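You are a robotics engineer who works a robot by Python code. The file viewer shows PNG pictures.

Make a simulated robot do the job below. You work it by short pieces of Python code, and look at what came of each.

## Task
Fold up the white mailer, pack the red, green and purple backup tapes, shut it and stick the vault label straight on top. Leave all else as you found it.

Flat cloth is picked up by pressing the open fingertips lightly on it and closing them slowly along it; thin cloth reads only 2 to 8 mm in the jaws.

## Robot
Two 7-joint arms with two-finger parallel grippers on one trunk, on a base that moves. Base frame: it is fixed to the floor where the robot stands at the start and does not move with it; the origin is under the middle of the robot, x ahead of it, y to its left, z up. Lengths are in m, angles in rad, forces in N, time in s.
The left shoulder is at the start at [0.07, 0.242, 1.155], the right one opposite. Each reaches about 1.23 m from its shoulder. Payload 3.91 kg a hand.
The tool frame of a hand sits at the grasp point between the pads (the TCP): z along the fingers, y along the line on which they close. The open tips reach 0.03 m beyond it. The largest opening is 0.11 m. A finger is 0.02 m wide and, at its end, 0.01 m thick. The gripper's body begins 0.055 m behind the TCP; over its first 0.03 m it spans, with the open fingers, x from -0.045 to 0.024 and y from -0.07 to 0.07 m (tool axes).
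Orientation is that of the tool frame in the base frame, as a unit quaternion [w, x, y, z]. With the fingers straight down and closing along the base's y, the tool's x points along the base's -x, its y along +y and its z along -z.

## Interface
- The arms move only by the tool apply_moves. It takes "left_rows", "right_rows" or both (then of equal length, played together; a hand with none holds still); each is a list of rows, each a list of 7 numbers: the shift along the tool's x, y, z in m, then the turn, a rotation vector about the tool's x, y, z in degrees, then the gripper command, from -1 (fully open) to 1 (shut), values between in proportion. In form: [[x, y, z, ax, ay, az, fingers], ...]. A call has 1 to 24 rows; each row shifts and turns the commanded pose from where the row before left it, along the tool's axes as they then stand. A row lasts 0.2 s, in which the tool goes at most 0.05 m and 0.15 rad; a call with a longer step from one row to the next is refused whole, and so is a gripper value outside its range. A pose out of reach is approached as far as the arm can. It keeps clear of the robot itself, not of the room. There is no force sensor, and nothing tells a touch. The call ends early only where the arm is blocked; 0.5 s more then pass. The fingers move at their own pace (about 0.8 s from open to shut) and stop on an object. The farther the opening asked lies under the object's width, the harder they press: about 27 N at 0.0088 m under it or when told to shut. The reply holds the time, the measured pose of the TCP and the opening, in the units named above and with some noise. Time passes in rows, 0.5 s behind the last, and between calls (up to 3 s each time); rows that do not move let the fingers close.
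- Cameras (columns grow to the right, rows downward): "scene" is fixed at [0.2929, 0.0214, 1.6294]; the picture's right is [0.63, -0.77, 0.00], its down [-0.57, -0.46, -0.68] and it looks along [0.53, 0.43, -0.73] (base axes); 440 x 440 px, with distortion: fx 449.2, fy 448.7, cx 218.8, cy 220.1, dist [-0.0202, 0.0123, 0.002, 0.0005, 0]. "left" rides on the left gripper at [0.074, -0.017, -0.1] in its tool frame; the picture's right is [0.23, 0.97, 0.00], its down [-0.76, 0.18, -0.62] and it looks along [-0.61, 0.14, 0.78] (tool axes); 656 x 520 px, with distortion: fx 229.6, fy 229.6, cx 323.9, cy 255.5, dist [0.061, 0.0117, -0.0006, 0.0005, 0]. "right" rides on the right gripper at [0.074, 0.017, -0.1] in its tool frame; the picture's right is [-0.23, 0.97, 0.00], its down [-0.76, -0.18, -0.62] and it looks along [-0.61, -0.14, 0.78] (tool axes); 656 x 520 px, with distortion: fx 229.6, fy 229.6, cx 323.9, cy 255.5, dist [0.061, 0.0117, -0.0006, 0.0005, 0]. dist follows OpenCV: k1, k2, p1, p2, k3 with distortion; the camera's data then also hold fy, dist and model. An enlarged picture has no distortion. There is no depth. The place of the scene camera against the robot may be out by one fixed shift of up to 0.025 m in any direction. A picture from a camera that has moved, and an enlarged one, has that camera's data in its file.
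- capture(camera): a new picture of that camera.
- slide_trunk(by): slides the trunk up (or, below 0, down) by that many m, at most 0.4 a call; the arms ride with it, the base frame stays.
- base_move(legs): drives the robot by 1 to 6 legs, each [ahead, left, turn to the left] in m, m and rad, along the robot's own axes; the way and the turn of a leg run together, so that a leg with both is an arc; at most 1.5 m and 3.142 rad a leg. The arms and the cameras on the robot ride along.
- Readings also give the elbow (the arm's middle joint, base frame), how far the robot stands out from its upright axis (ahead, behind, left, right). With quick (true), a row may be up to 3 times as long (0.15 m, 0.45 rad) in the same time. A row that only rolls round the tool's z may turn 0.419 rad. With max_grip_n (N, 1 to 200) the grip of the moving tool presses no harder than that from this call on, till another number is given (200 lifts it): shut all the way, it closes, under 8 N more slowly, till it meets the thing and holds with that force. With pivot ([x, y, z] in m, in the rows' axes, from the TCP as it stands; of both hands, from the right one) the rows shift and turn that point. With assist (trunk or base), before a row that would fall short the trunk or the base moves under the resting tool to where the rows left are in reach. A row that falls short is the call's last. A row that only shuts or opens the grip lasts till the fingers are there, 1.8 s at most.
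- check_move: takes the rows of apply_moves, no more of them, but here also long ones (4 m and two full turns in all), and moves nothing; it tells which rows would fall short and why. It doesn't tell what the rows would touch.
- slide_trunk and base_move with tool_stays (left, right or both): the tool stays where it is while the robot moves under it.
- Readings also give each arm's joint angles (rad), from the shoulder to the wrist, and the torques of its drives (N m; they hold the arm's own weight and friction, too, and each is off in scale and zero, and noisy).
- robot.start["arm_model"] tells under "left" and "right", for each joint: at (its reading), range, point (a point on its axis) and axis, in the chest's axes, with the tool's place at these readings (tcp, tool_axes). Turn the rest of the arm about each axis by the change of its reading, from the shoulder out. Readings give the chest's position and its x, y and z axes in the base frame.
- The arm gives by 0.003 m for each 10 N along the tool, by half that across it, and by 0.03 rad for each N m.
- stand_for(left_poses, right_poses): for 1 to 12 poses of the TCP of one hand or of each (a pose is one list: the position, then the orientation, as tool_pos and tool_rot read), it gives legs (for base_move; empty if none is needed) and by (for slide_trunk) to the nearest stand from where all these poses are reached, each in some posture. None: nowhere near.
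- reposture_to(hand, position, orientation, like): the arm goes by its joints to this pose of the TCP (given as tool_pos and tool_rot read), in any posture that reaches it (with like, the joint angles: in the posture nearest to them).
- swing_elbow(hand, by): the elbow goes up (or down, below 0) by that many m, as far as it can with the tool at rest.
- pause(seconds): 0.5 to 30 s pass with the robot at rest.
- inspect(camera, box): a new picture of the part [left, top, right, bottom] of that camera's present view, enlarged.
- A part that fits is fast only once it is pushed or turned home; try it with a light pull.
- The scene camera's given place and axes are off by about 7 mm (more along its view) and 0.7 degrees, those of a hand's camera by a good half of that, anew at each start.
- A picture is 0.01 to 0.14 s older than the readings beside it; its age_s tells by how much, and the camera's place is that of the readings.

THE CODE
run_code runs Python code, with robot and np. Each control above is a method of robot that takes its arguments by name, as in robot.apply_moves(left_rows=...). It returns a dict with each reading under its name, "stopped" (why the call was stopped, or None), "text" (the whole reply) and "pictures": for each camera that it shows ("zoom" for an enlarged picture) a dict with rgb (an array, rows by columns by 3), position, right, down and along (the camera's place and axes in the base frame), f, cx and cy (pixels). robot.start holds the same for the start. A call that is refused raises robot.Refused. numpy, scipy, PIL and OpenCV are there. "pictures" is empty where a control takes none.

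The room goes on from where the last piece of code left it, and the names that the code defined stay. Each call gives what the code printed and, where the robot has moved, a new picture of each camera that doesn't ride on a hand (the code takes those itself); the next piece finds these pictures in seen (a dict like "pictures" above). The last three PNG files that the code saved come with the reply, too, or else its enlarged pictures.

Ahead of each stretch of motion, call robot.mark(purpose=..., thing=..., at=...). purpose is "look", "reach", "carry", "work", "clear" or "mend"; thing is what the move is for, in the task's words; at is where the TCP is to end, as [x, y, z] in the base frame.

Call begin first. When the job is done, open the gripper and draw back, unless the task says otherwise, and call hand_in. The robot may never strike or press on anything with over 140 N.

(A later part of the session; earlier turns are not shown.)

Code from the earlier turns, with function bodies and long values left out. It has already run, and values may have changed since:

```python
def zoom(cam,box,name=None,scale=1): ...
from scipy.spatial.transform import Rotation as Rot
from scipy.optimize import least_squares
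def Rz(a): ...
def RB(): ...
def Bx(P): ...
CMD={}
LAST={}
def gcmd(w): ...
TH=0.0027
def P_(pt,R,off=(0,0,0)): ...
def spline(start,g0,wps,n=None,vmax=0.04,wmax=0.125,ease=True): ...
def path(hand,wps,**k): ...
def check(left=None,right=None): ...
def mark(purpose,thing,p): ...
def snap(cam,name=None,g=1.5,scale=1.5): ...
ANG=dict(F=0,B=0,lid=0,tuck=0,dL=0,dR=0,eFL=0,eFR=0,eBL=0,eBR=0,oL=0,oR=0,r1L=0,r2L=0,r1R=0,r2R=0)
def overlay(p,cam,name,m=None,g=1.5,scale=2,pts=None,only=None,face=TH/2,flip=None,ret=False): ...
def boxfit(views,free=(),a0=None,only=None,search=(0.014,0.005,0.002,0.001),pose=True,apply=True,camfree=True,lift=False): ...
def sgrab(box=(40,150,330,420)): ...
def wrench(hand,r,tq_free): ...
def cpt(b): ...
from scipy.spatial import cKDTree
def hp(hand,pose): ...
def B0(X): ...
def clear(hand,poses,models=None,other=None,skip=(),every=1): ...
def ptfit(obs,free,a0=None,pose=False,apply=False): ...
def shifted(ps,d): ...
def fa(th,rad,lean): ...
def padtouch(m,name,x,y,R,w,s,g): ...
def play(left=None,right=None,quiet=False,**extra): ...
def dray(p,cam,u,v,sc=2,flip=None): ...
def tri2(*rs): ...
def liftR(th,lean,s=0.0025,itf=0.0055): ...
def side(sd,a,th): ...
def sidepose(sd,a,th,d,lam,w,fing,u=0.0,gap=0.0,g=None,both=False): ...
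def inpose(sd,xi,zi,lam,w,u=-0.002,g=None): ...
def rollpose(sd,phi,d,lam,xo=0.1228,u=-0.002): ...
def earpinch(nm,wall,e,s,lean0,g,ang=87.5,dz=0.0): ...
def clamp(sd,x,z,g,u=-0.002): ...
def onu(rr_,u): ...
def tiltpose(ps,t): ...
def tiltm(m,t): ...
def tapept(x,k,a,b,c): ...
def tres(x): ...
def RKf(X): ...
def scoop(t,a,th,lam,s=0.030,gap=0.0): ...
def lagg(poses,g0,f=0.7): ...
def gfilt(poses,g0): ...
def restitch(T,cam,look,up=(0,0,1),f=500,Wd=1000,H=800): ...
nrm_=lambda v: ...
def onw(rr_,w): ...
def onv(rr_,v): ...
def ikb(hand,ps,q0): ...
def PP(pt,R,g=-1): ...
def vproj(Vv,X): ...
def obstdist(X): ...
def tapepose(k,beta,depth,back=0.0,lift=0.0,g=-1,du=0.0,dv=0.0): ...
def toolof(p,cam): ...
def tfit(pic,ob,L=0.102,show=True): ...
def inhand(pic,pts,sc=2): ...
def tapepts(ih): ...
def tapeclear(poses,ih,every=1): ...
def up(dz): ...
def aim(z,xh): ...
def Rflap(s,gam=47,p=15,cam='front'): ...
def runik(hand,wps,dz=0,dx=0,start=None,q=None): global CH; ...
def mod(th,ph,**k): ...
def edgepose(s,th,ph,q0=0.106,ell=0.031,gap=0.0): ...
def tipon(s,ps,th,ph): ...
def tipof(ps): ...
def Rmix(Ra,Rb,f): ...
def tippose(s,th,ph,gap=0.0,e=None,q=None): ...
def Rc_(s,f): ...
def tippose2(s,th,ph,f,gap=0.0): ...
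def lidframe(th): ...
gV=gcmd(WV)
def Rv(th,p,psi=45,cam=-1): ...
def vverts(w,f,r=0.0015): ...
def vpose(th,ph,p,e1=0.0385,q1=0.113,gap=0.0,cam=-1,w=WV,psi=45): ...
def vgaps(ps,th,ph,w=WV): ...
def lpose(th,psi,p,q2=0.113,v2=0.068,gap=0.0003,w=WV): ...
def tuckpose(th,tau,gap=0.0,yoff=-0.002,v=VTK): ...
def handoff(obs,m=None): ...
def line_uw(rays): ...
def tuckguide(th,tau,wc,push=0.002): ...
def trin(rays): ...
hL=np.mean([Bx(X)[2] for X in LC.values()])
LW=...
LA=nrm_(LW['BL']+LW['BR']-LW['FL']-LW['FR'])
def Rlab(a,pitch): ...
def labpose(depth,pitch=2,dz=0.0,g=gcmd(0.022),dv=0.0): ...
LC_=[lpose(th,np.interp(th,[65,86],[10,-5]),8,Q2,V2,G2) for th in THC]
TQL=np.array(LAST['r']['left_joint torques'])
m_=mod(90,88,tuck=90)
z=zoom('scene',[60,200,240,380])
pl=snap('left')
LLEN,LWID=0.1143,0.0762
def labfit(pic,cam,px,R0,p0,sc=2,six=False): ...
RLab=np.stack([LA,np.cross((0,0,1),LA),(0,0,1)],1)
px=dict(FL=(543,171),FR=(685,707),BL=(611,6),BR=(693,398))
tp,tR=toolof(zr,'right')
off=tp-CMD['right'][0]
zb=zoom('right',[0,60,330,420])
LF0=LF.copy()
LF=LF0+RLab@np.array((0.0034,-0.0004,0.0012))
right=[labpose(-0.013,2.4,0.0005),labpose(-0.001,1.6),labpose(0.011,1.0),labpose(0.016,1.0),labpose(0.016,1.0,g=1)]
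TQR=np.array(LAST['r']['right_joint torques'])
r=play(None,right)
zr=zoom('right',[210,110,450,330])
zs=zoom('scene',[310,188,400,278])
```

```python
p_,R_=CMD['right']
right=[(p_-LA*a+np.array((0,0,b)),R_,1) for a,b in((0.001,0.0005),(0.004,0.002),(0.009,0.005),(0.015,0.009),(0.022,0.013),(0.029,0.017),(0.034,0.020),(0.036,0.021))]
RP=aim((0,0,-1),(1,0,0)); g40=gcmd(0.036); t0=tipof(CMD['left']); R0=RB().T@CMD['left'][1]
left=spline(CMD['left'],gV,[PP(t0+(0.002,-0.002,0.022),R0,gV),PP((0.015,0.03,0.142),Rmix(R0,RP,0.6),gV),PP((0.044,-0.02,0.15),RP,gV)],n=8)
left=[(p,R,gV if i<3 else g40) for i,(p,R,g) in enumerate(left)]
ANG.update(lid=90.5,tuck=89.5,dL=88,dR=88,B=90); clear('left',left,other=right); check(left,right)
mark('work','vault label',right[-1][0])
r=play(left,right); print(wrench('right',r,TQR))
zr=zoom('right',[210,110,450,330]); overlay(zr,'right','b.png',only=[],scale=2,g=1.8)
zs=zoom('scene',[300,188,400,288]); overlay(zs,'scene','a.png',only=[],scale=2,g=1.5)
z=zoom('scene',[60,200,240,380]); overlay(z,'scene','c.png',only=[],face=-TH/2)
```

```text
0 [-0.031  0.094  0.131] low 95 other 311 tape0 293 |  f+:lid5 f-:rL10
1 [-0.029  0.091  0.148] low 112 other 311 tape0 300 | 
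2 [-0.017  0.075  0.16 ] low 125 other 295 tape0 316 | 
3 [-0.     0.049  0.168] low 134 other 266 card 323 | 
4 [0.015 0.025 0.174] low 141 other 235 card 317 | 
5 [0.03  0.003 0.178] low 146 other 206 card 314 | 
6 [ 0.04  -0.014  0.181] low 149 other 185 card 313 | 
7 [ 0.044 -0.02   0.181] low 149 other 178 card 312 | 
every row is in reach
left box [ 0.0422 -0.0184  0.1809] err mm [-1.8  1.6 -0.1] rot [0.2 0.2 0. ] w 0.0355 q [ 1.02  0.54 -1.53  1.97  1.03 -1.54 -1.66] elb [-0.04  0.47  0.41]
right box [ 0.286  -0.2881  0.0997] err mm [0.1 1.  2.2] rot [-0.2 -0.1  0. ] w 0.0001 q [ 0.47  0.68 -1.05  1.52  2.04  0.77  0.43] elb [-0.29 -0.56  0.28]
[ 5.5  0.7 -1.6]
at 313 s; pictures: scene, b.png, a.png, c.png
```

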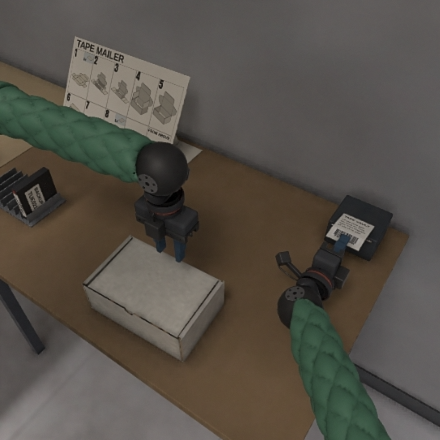

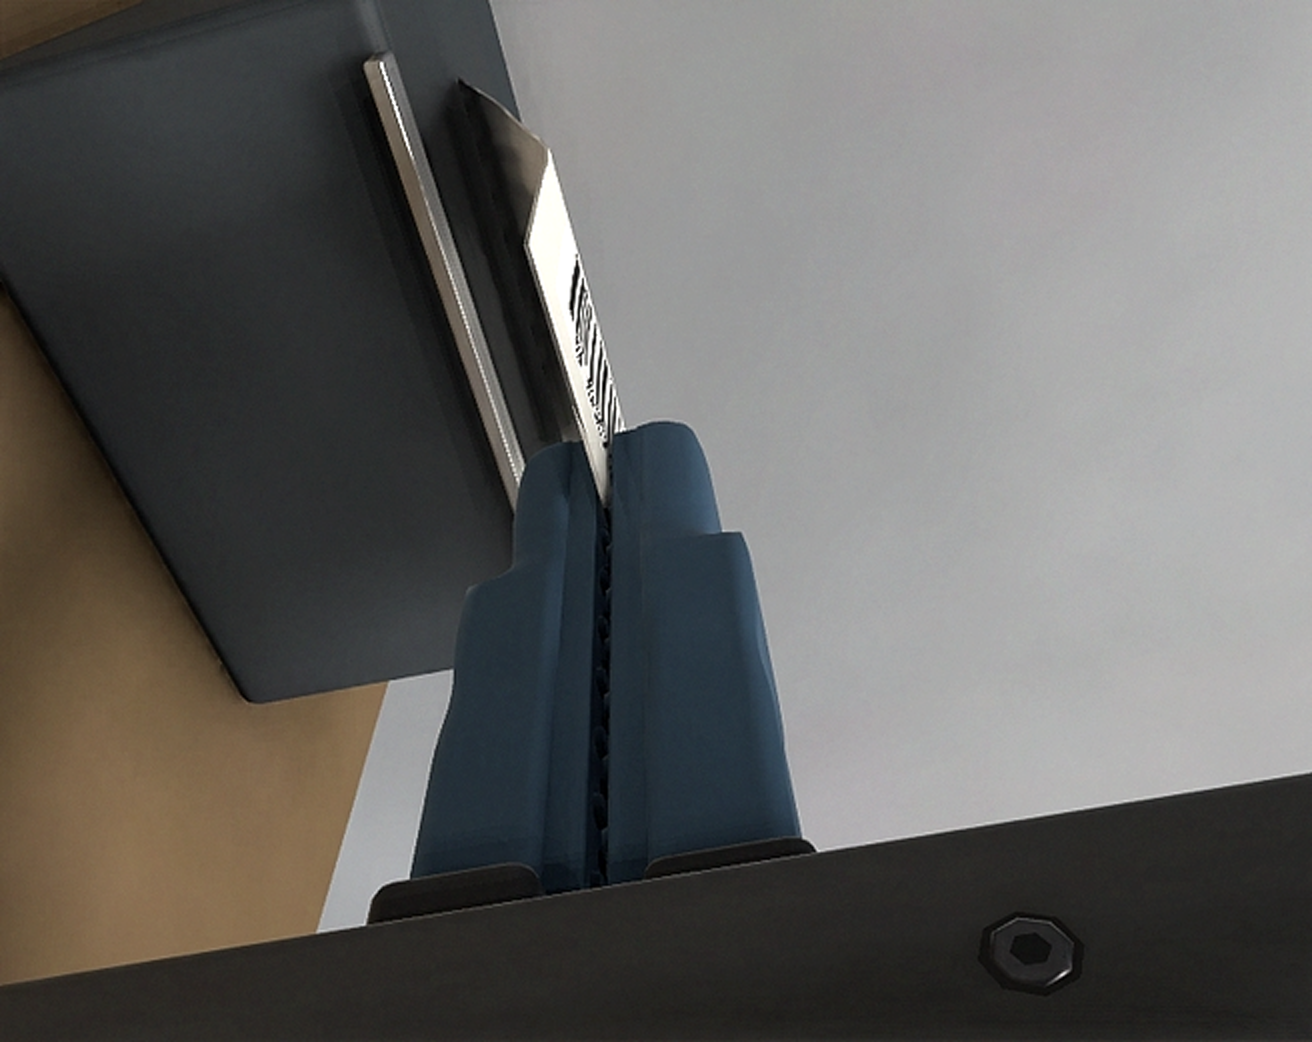

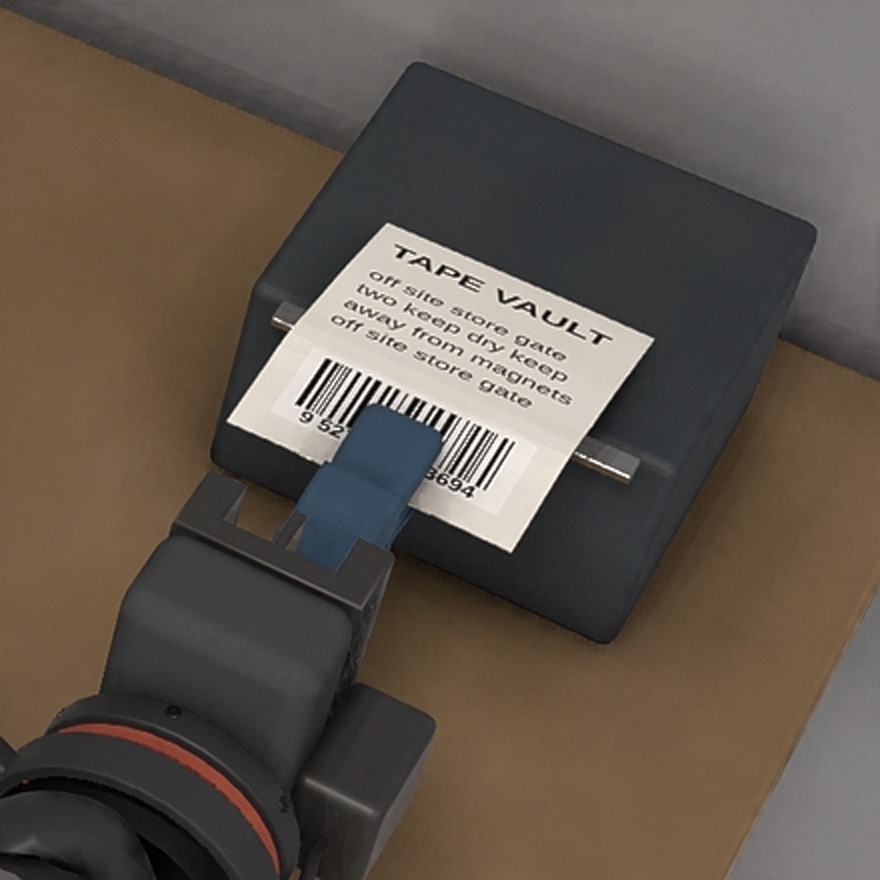

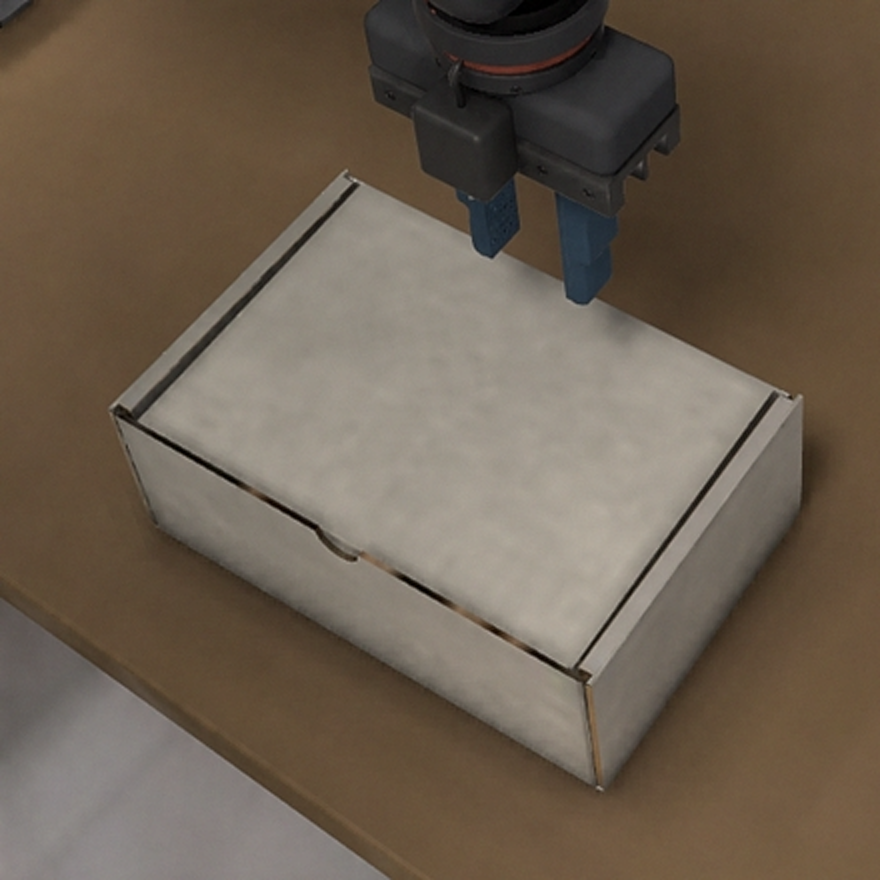

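```python
zr=zoom('right',[270,110,370,230]); overlay(zr,'right','b.png',only=[],scale=2,g=2.2)
zl=zoom('left',[0,0,656,520]); overlay(zl,'left','a.png',only=['lid','F','oR','oL'],scale=1.5,face=-TH/2)
zr0=zoom('right',[210,110,450,330])
def toolpt(pic,px,x=0.0381,cam='right',sc=2):
    tp,tR=toolof(pic,cam); o,d=dray(pic,cam,*px,sc); ot=(o-tp)@tR; dt=d@tR; return ot+dt*(x-ot[0])/dt[0]
for px in((526,245),(547,150),(500,108),(461,80)): print(np.round(toolpt(zr0,px),4))
for nm,px in dict(FL=(227,421),FR=(513,552)).items(): print(nm,onw(dray(zs,'scene',*px),0.0985))
print(trin([dray(zs,'scene',387,223),dray(zr0,'right',461,80)]),Bx(trin([dray(zs,'scene',387,223),dray(zr0,'right',461,80)])[0]))
print(trin([dray(zs,'scene',227,421),dray(zr0,'right',526,245)]),Bx(trin([dray(zs,'scene',227,421),dray(zr0,'right',526,245)])[0]))
print('dispenser corners now',[np.round(onw(dray(zs,'scene',*px),hL),4) for px in((416,62),(817,225))])
```

```text
[ 0.0381 -0.0006  0.014 ]
[ 0.0381 -0.0005  0.0509]
[ 0.0381 -0.0095  0.0852]
[ 0.0381 -0.0196  0.1194]
FL [ 0.2974 -0.2502  0.0985]
FR [ 0.2946 -0.3261  0.0985]
(array([1.0499, 0.2659, 0.8757]), [0.0, 0.0]) [ 0.4073 -0.2547  0.0765]
(array([0.9406, 0.2568, 0.8973]), [0.0, 0.0]) [ 0.2978 -0.2501  0.0981]
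dispenser corners now [array([ 0.4737, -0.238 ,  0.0748]), array([ 0.4703, -0.3539,  0.0748])]
at 313 s; pictures: b.png, a.png
```

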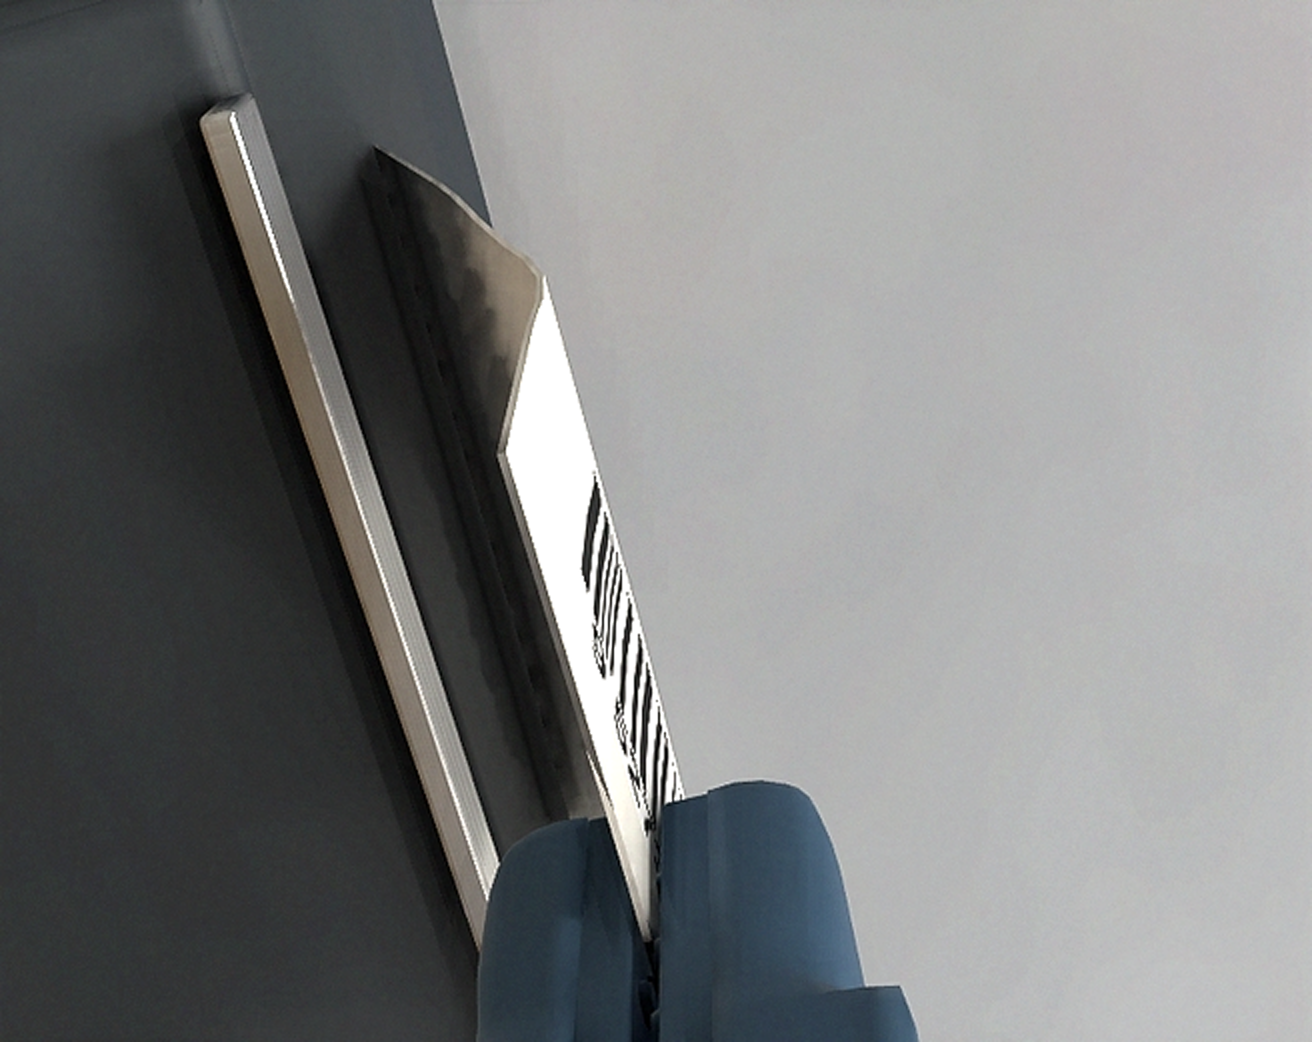

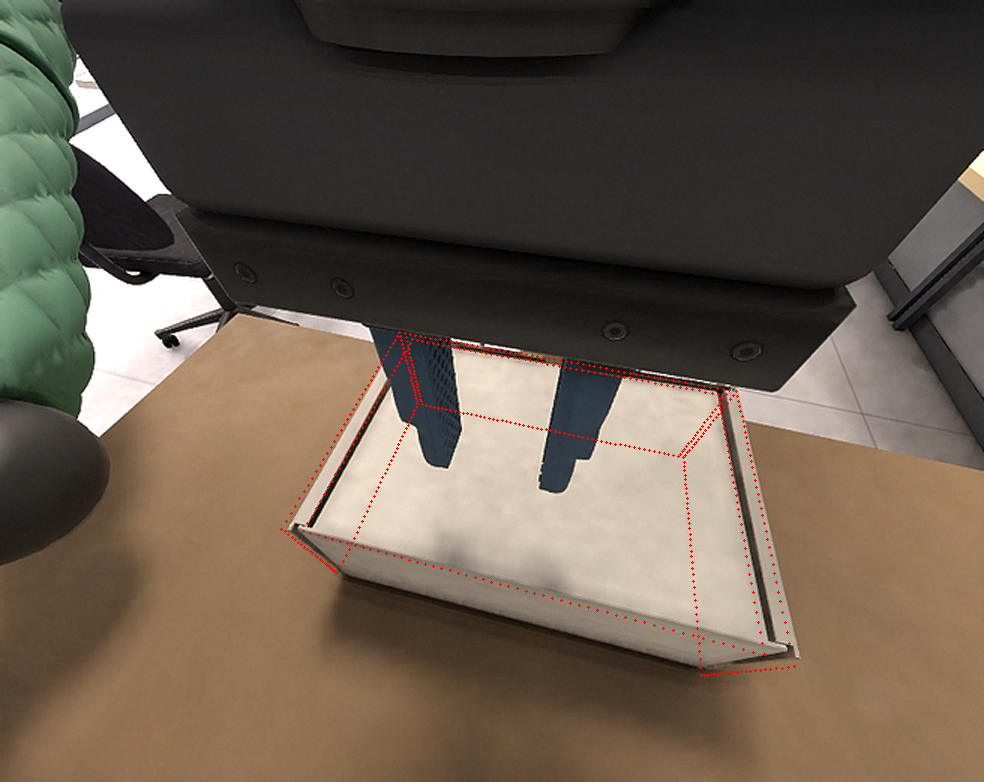

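```python
T=sgrab((70,220,240,370))
boxfit([('scene',T)],free=(),only=['base','F','B','oR','oL'],search=(0.003,0.001))
VL=-0.019; OF=(0,0,0.014)
def holdpose(uf,wf,pitch,g=1,v=None,yaw=0.0): 
    return (*P_((uf,VL if v is None else v,wf),Rz(yaw)@Rflap(-1,90,pitch,'front'),OF),g)
hov=holdpose(-0.054,0.148,1)
R0=RB().T@CMD['right'][1]; R1=RB().T@hov[1]
right=path('right',[PP((0.235,-0.285,0.128),Rmix(R0,R1,0.2),1),PP((0.06,-0.245,0.148),Rmix(R0,R1,0.6),1),PP((-0.035,-0.14,0.151),R1,1),hov],vmax=0.036)
print(len(right)); clear('right',right,every=2); check(None,right)
Lp=np.array([(x,y,z) for x in(-0.038,0,0.038) for y,z in((0,0.014),(0,0.052),(-0.01,0.088),(-0.021,0.124))]); O=np.concatenate(list(hp('left',(*CMD['left'],g40)).values()))
for ps in right[::2]: X=Bx(Lp@ps[1].T+ps[0]); print(round(X[:,2].min(),3),round(cKDTree(O).query(X)[0].min(),3),end=' | ')
```

```text
shift mm [-0.3 -0.5] yaw 0.74 {} cams [ 0.  0. -0.] med 0.35 {'B': 51, 'F': 139, 'base': 72, 'oL': 22, 'oR': 23}
18
0 [ 0.275 -0.292  0.101] low 35 other 171 disp 38 | 
2 [ 0.222 -0.286  0.124] low 57 other 127 disp 95 | 
4 [ 0.158 -0.276  0.136] low 70 other 101 disp 158 | 
6 [ 0.091 -0.262  0.144] low 78 other 90 disp 224 | 
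8 [ 0.03  -0.245  0.148] low 82 other 111 disp 285 | 
10 [-0.026 -0.207  0.151] low 84 other 134 disp 341 | 
12 [-0.064 -0.149  0.152] low 85 other 105 disp 385 | 
14 [-0.071 -0.09   0.151] low 84 other 78 disp 407 | 
16 [-0.069 -0.028  0.149] low 82 other 71 tray 407 | 
17 [-0.068 -0.019  0.148] low 82 other 71 tray 399 | 
every row is in reach
0.078 0.31 | 0.101 0.26 | 0.113 0.21 | 0.121 0.169 | 0.125 0.149 | 0.127 0.119 | 0.128 0.065 | 0.128 0.021 | 0.125 0.02 |
at 313 s; pictures: scene, 1214_zoom.png, 1215_zoom.png, 1216_zoom.png
```

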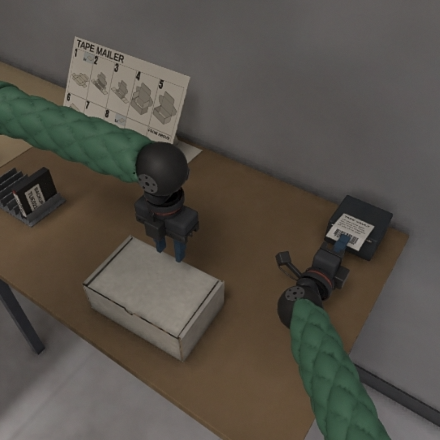

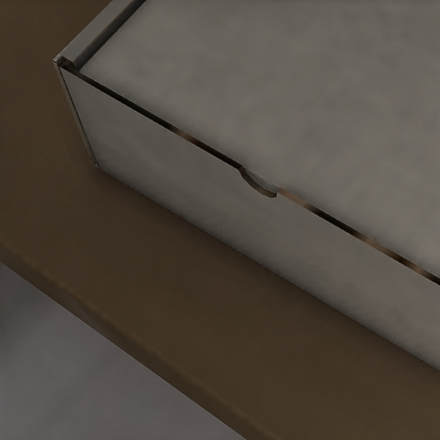

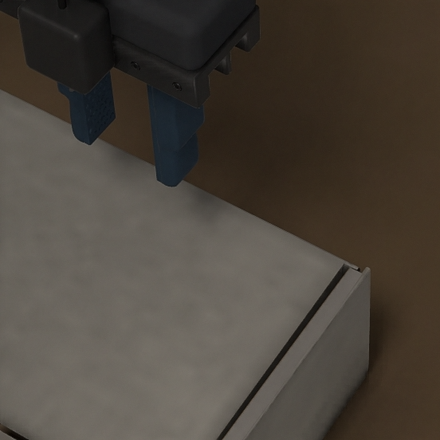

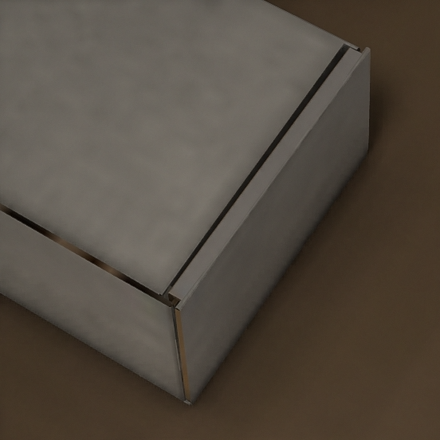

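```python
mark('carry','vault label',holdpose(-0.056,0.108,12)[0])
r=play(None,right)
z=zoom('scene',[70,215,240,370]); overlay(z,'scene','c.png',only=[],scale=3)
zr=zoom('right',[60,20,520,330]); overlay(zr,'right','b.png',only=['lid','F','rL','rR'],scale=2,g=1.6,face=-TH/2)
zl=zoom('left',[100,60,480,320]); overlay(zl,'left','a.png',only=['lid','rL','rR'],scale=2,g=1.2,face=-TH/2)
```

```text
left box [ 0.043  -0.0167  0.1789] err mm [-1.1  3.3 -2.1] rot [0.2 0.2 0. ] w 0.0355 q [ 1.02  0.53 -1.53  1.96  1.03 -1.53 -1.66] elb [-0.04  0.48  0.41]
right box [-0.0675 -0.0178  0.1491] err mm [0.5 1.2 0.9] rot [ 0.2  0.1 -0. ] w 0.0001 q [ 0.11  0.55 -1.25  2.06  1.86  1.22  0.  ] elb [-0.45 -0.48  0.19]
at 318 s; pictures: scene, c.png, b.png, a.png
```

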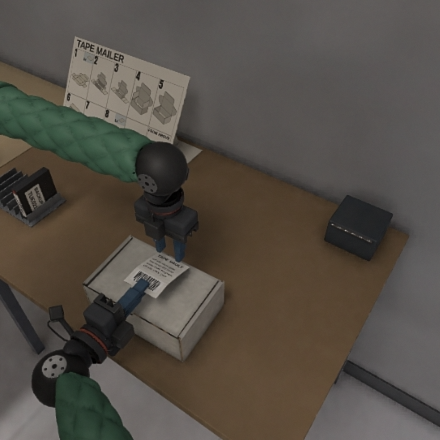

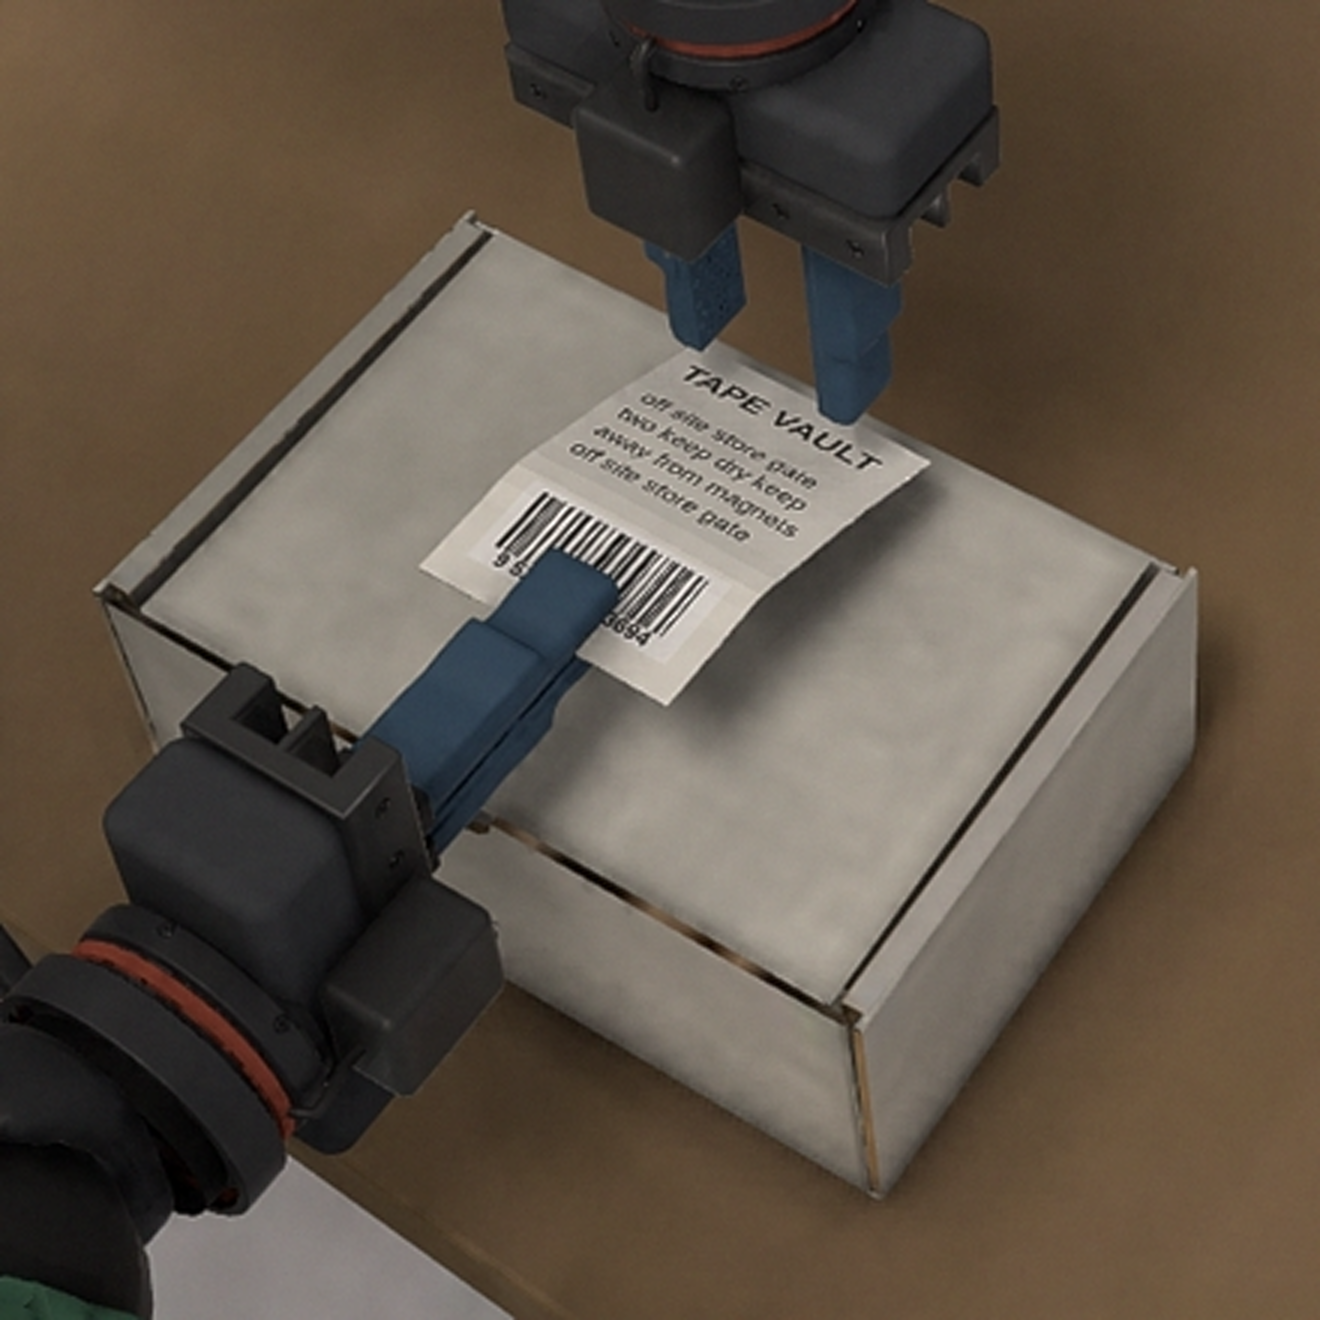

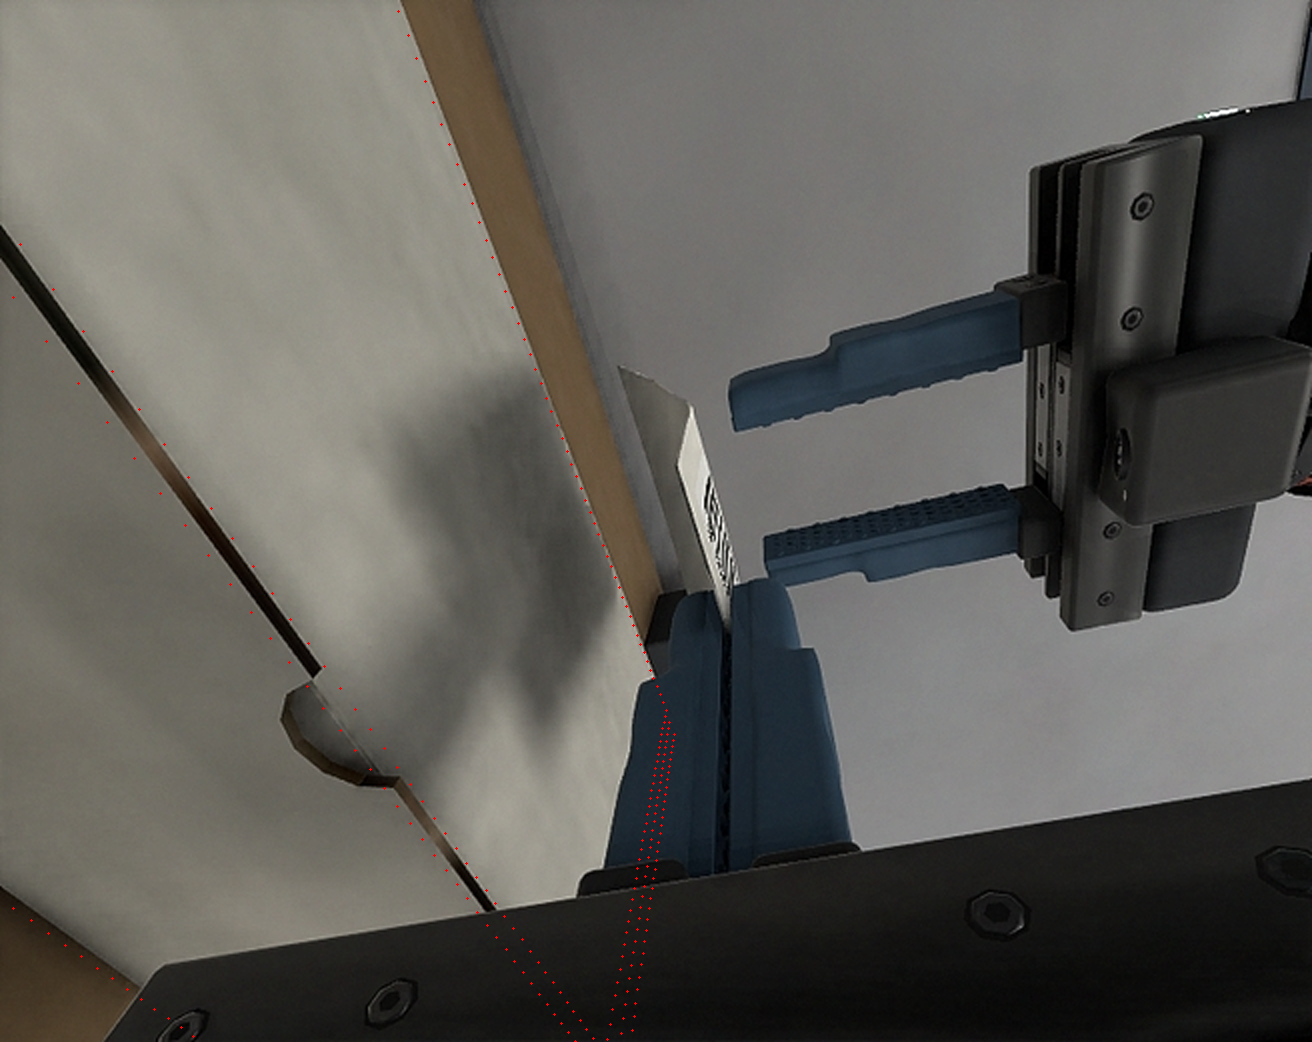

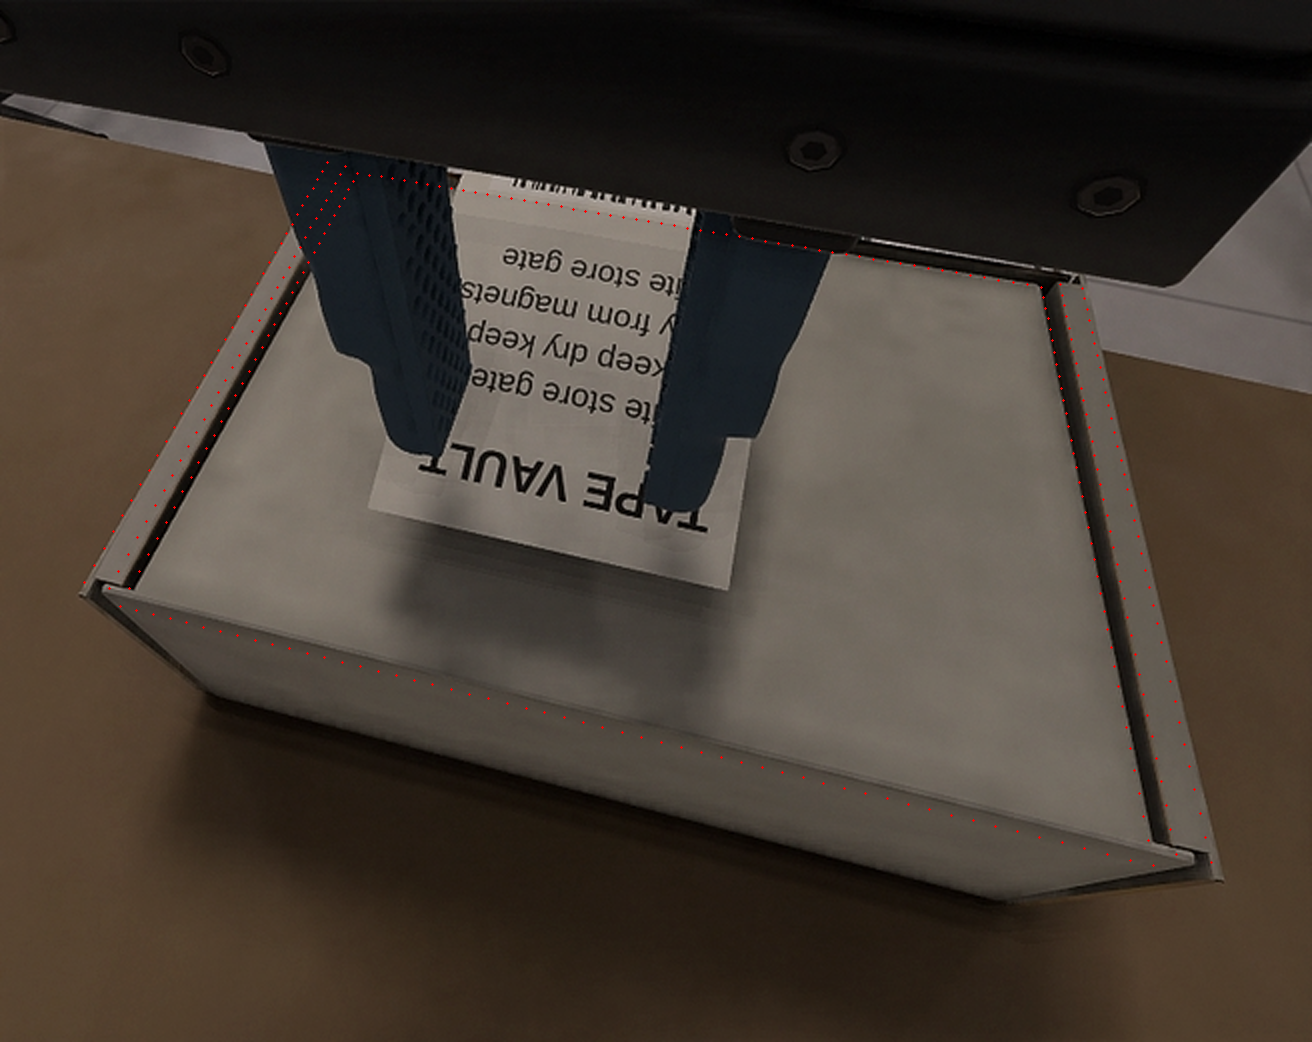

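```python
def S3(px,w_): return onw(dray(z,'scene',*px,3),w_)
bc={k:S3(px,0.091) for k,px in dict(FL=(94,592),FR=(862,1020),BR=(1195,570),BL=(470,211)).items()}; print(bc)
ang=lambda a,b:np.degrees(np.arctan2((a-b)[1],(a-b)[0]))
print('box yaw',ang(bc['BL'],bc['FL']),ang(bc['BR'],bc['FR']),ang(bc['FL'],bc['FR'])-90,ang(bc['BL'],bc['BR'])-90,'centre',np.mean(list(bc.values()),0))
wf=0.1487; fl,fr=S3((419,568),wf),S3((667,706),wf); print('label front',fl,fr,ang(fl,fr)-90,np.linalg.norm(fl-fr))
BRx,e1=trin([dray(z,'scene',931,461,3),dray(zl,'left',368,507)]); BLx,e2=trin([dray(zr,'right',619,366),dray(zl,'left',729,590)]); FLx,e3=trin([dray(z,'scene',419,568,3),dray(zr,'right',677,466)])
print('BR',Bx(BRx),e1,'BL',Bx(BLx),e2,'FL',Bx(FLx),e3,'side yaw',ang(Bx(BRx),fr),ang(Bx(BLx),Bx(FLx)))
a,b=[onw(dray(zl,'left',*px),Bx(BRx)[2]) for px in((729,590),(368,507))]; c_,d_=[onw(dray(zl,'left',*px),0.0912) for px in((1195,855),(105,588))]
print('left cam: label far edge',a,b,ang(a,b)-90,np.linalg.norm(a-b),'box back edge',c_,d_,ang(c_,d_)-90,np.linalg.norm(c_-d_))
print('left cam lid front left',onw(dray(zl,'left',1040,287),0.0905),'lid side',onw(dray(zl,'left',1150,838),0.0912))
print('right cam: wall top',[onw(dray(zr,'right',*px),0.0903) for px in((0,252),(308,680),(395,785),(485,910))])
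for px in((677,466),(690,408),(655,378),(619,366)): print(np.round(toolpt(zr,px),4))
for nm,px in dict(lidFL=(141,607),lidFR=(840,1000)).items(): print(nm,onv(dray(z,'scene',*px,3),0.1096 if nm=='lidFL' else -0.1096))
tp,tR=toolof(zr,'right'); print('picture tool - cmd',1000*RB().T@(tp-CMD['right'][0]))
```

```text
{'FL': array([-0.0777,  0.1223,  0.091 ]), 'FR': array([-0.0749, -0.1197,  0.091 ]), 'BR': array([ 0.078 , -0.1206,  0.091 ]), 'BL': array([0.0778, 0.1224, 0.091 ])}
box yaw 0.06709926078653464 -0.345218970042036 0.6522937297502693 0.05133812946104399 centre [0.0008 0.0011 0.091 ]
label front [-0.0551  0.0203  0.1487] [-0.0556 -0.0551  0.1487] -0.42427213377443707 0.07535851260577368
BR [ 0.053  -0.0544  0.1209] [0.9, 0.9] BL [0.0531 0.021  0.1217] [0.2, 0.2] FL [-0.0546  0.021   0.1478] [0.2, 0.2] side yaw 0.3398282468427505 -0.013182513457033213
left cam: label far edge [0.0528 0.0213 0.1209] [ 0.0524 -0.0537  0.1209] -0.3329416767487885 0.07502550890754353 box back edge [0.0725 0.1182 0.0912] [ 0.0732 -0.1153  0.0912] 0.18533398258465184 0.23353887215506364
left cam lid front left [-0.0724  0.109   0.0905] lid side [0.0714 0.1103 0.0912]
right cam: wall top [array([-0.0759,  0.0636,  0.0903]), array([-0.0773,  0.0108,  0.0903]), array([-0.0758, -0.0119,  0.0903]), array([-0.0763, -0.0452,  0.0903])]
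[ 0.0381 -0.0006  0.0142]
[ 0.0381 -0.0005  0.0494]
[ 0.0381 -0.0113  0.0888]
[ 0.0381 -0.0246  0.1199]
lidFL [-0.0741  0.1096  0.0893]
lidFR [-0.0703 -0.1096  0.0838]
picture tool - cmd [0.494  1.716  0.1801]
at 318 s; pictures: none, as the robot has not moved
```

```python
VL=-0.0205
right=[holdpose(u_,w_,p_,yaw=0.25) for u_,w_,p_ in((-0.0532,0.143,1),(-0.0515,0.132,1),(-0.0506,0.123,1),(-0.0506,0.1187,1),(-0.0533,0.116,3),(-0.055,0.112,6.5),(-0.0553,0.1085,10),(-0.0553,0.1072,12))]
VP=-0.021
left=[PP((0.043,VP,w_),RP,g40) for w_ in(0.149,0.144,0.137,0.129,0.121,0.114,0.108,0.105)]
ANG.update(lid=91); clear('right',right,other=left,every=2); check(left,right)
r=play(left,right); TQL=np.array(r['left_joint torques'])
z=zoom('scene',[70,215,240,370]); overlay(z,'scene','c.png',only=[],scale=3)
zr=zoom('right',[200,100,440,330]); overlay(zr,'right','b.png',only=[],scale=2,g=1.6)
zl=zoom('left',[100,20,500,320]); overlay(zl,'left','a.png',only=[],scale=2,g=1.4)
```

```text
0 [-0.067 -0.021  0.143] low 77 other 69 tray 398 | 
2 [-0.065 -0.021  0.123] low 57 other 67 tray 390 |  f-:F19
4 [-0.067 -0.021  0.117] low 52 other 69 tray 391 |  f-:F12
6 [-0.069 -0.021  0.111] low 54 other 70 tray 393 |  f+:lid16 f-:lid6
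7 [-0.069 -0.021  0.11 ] low 56 other 70 tray 393 |  f+:lid14 f-:lid4
every row is in reach
left box [ 0.0432 -0.0172  0.1359] err mm [ 0.2  3.8 -0.1] rot [0.3 0.3 0.2] w 0.0355 q [ 0.98  0.52 -1.55  1.91  0.99 -1.48 -1.67] elb [-0.04  0.47  0.39]
right box [-0.0698 -0.0193  0.1106] err mm [-0.8  1.3  0.5] rot [ 0.1 -0.1  0.1] w 0.0001 q [ 0.1   0.56 -1.23  2.06  2.06  1.2  -0.07] elb [-0.45 -0.48  0.19]
at 320 s; pictures: scene, c.png, b.png, a.png
```

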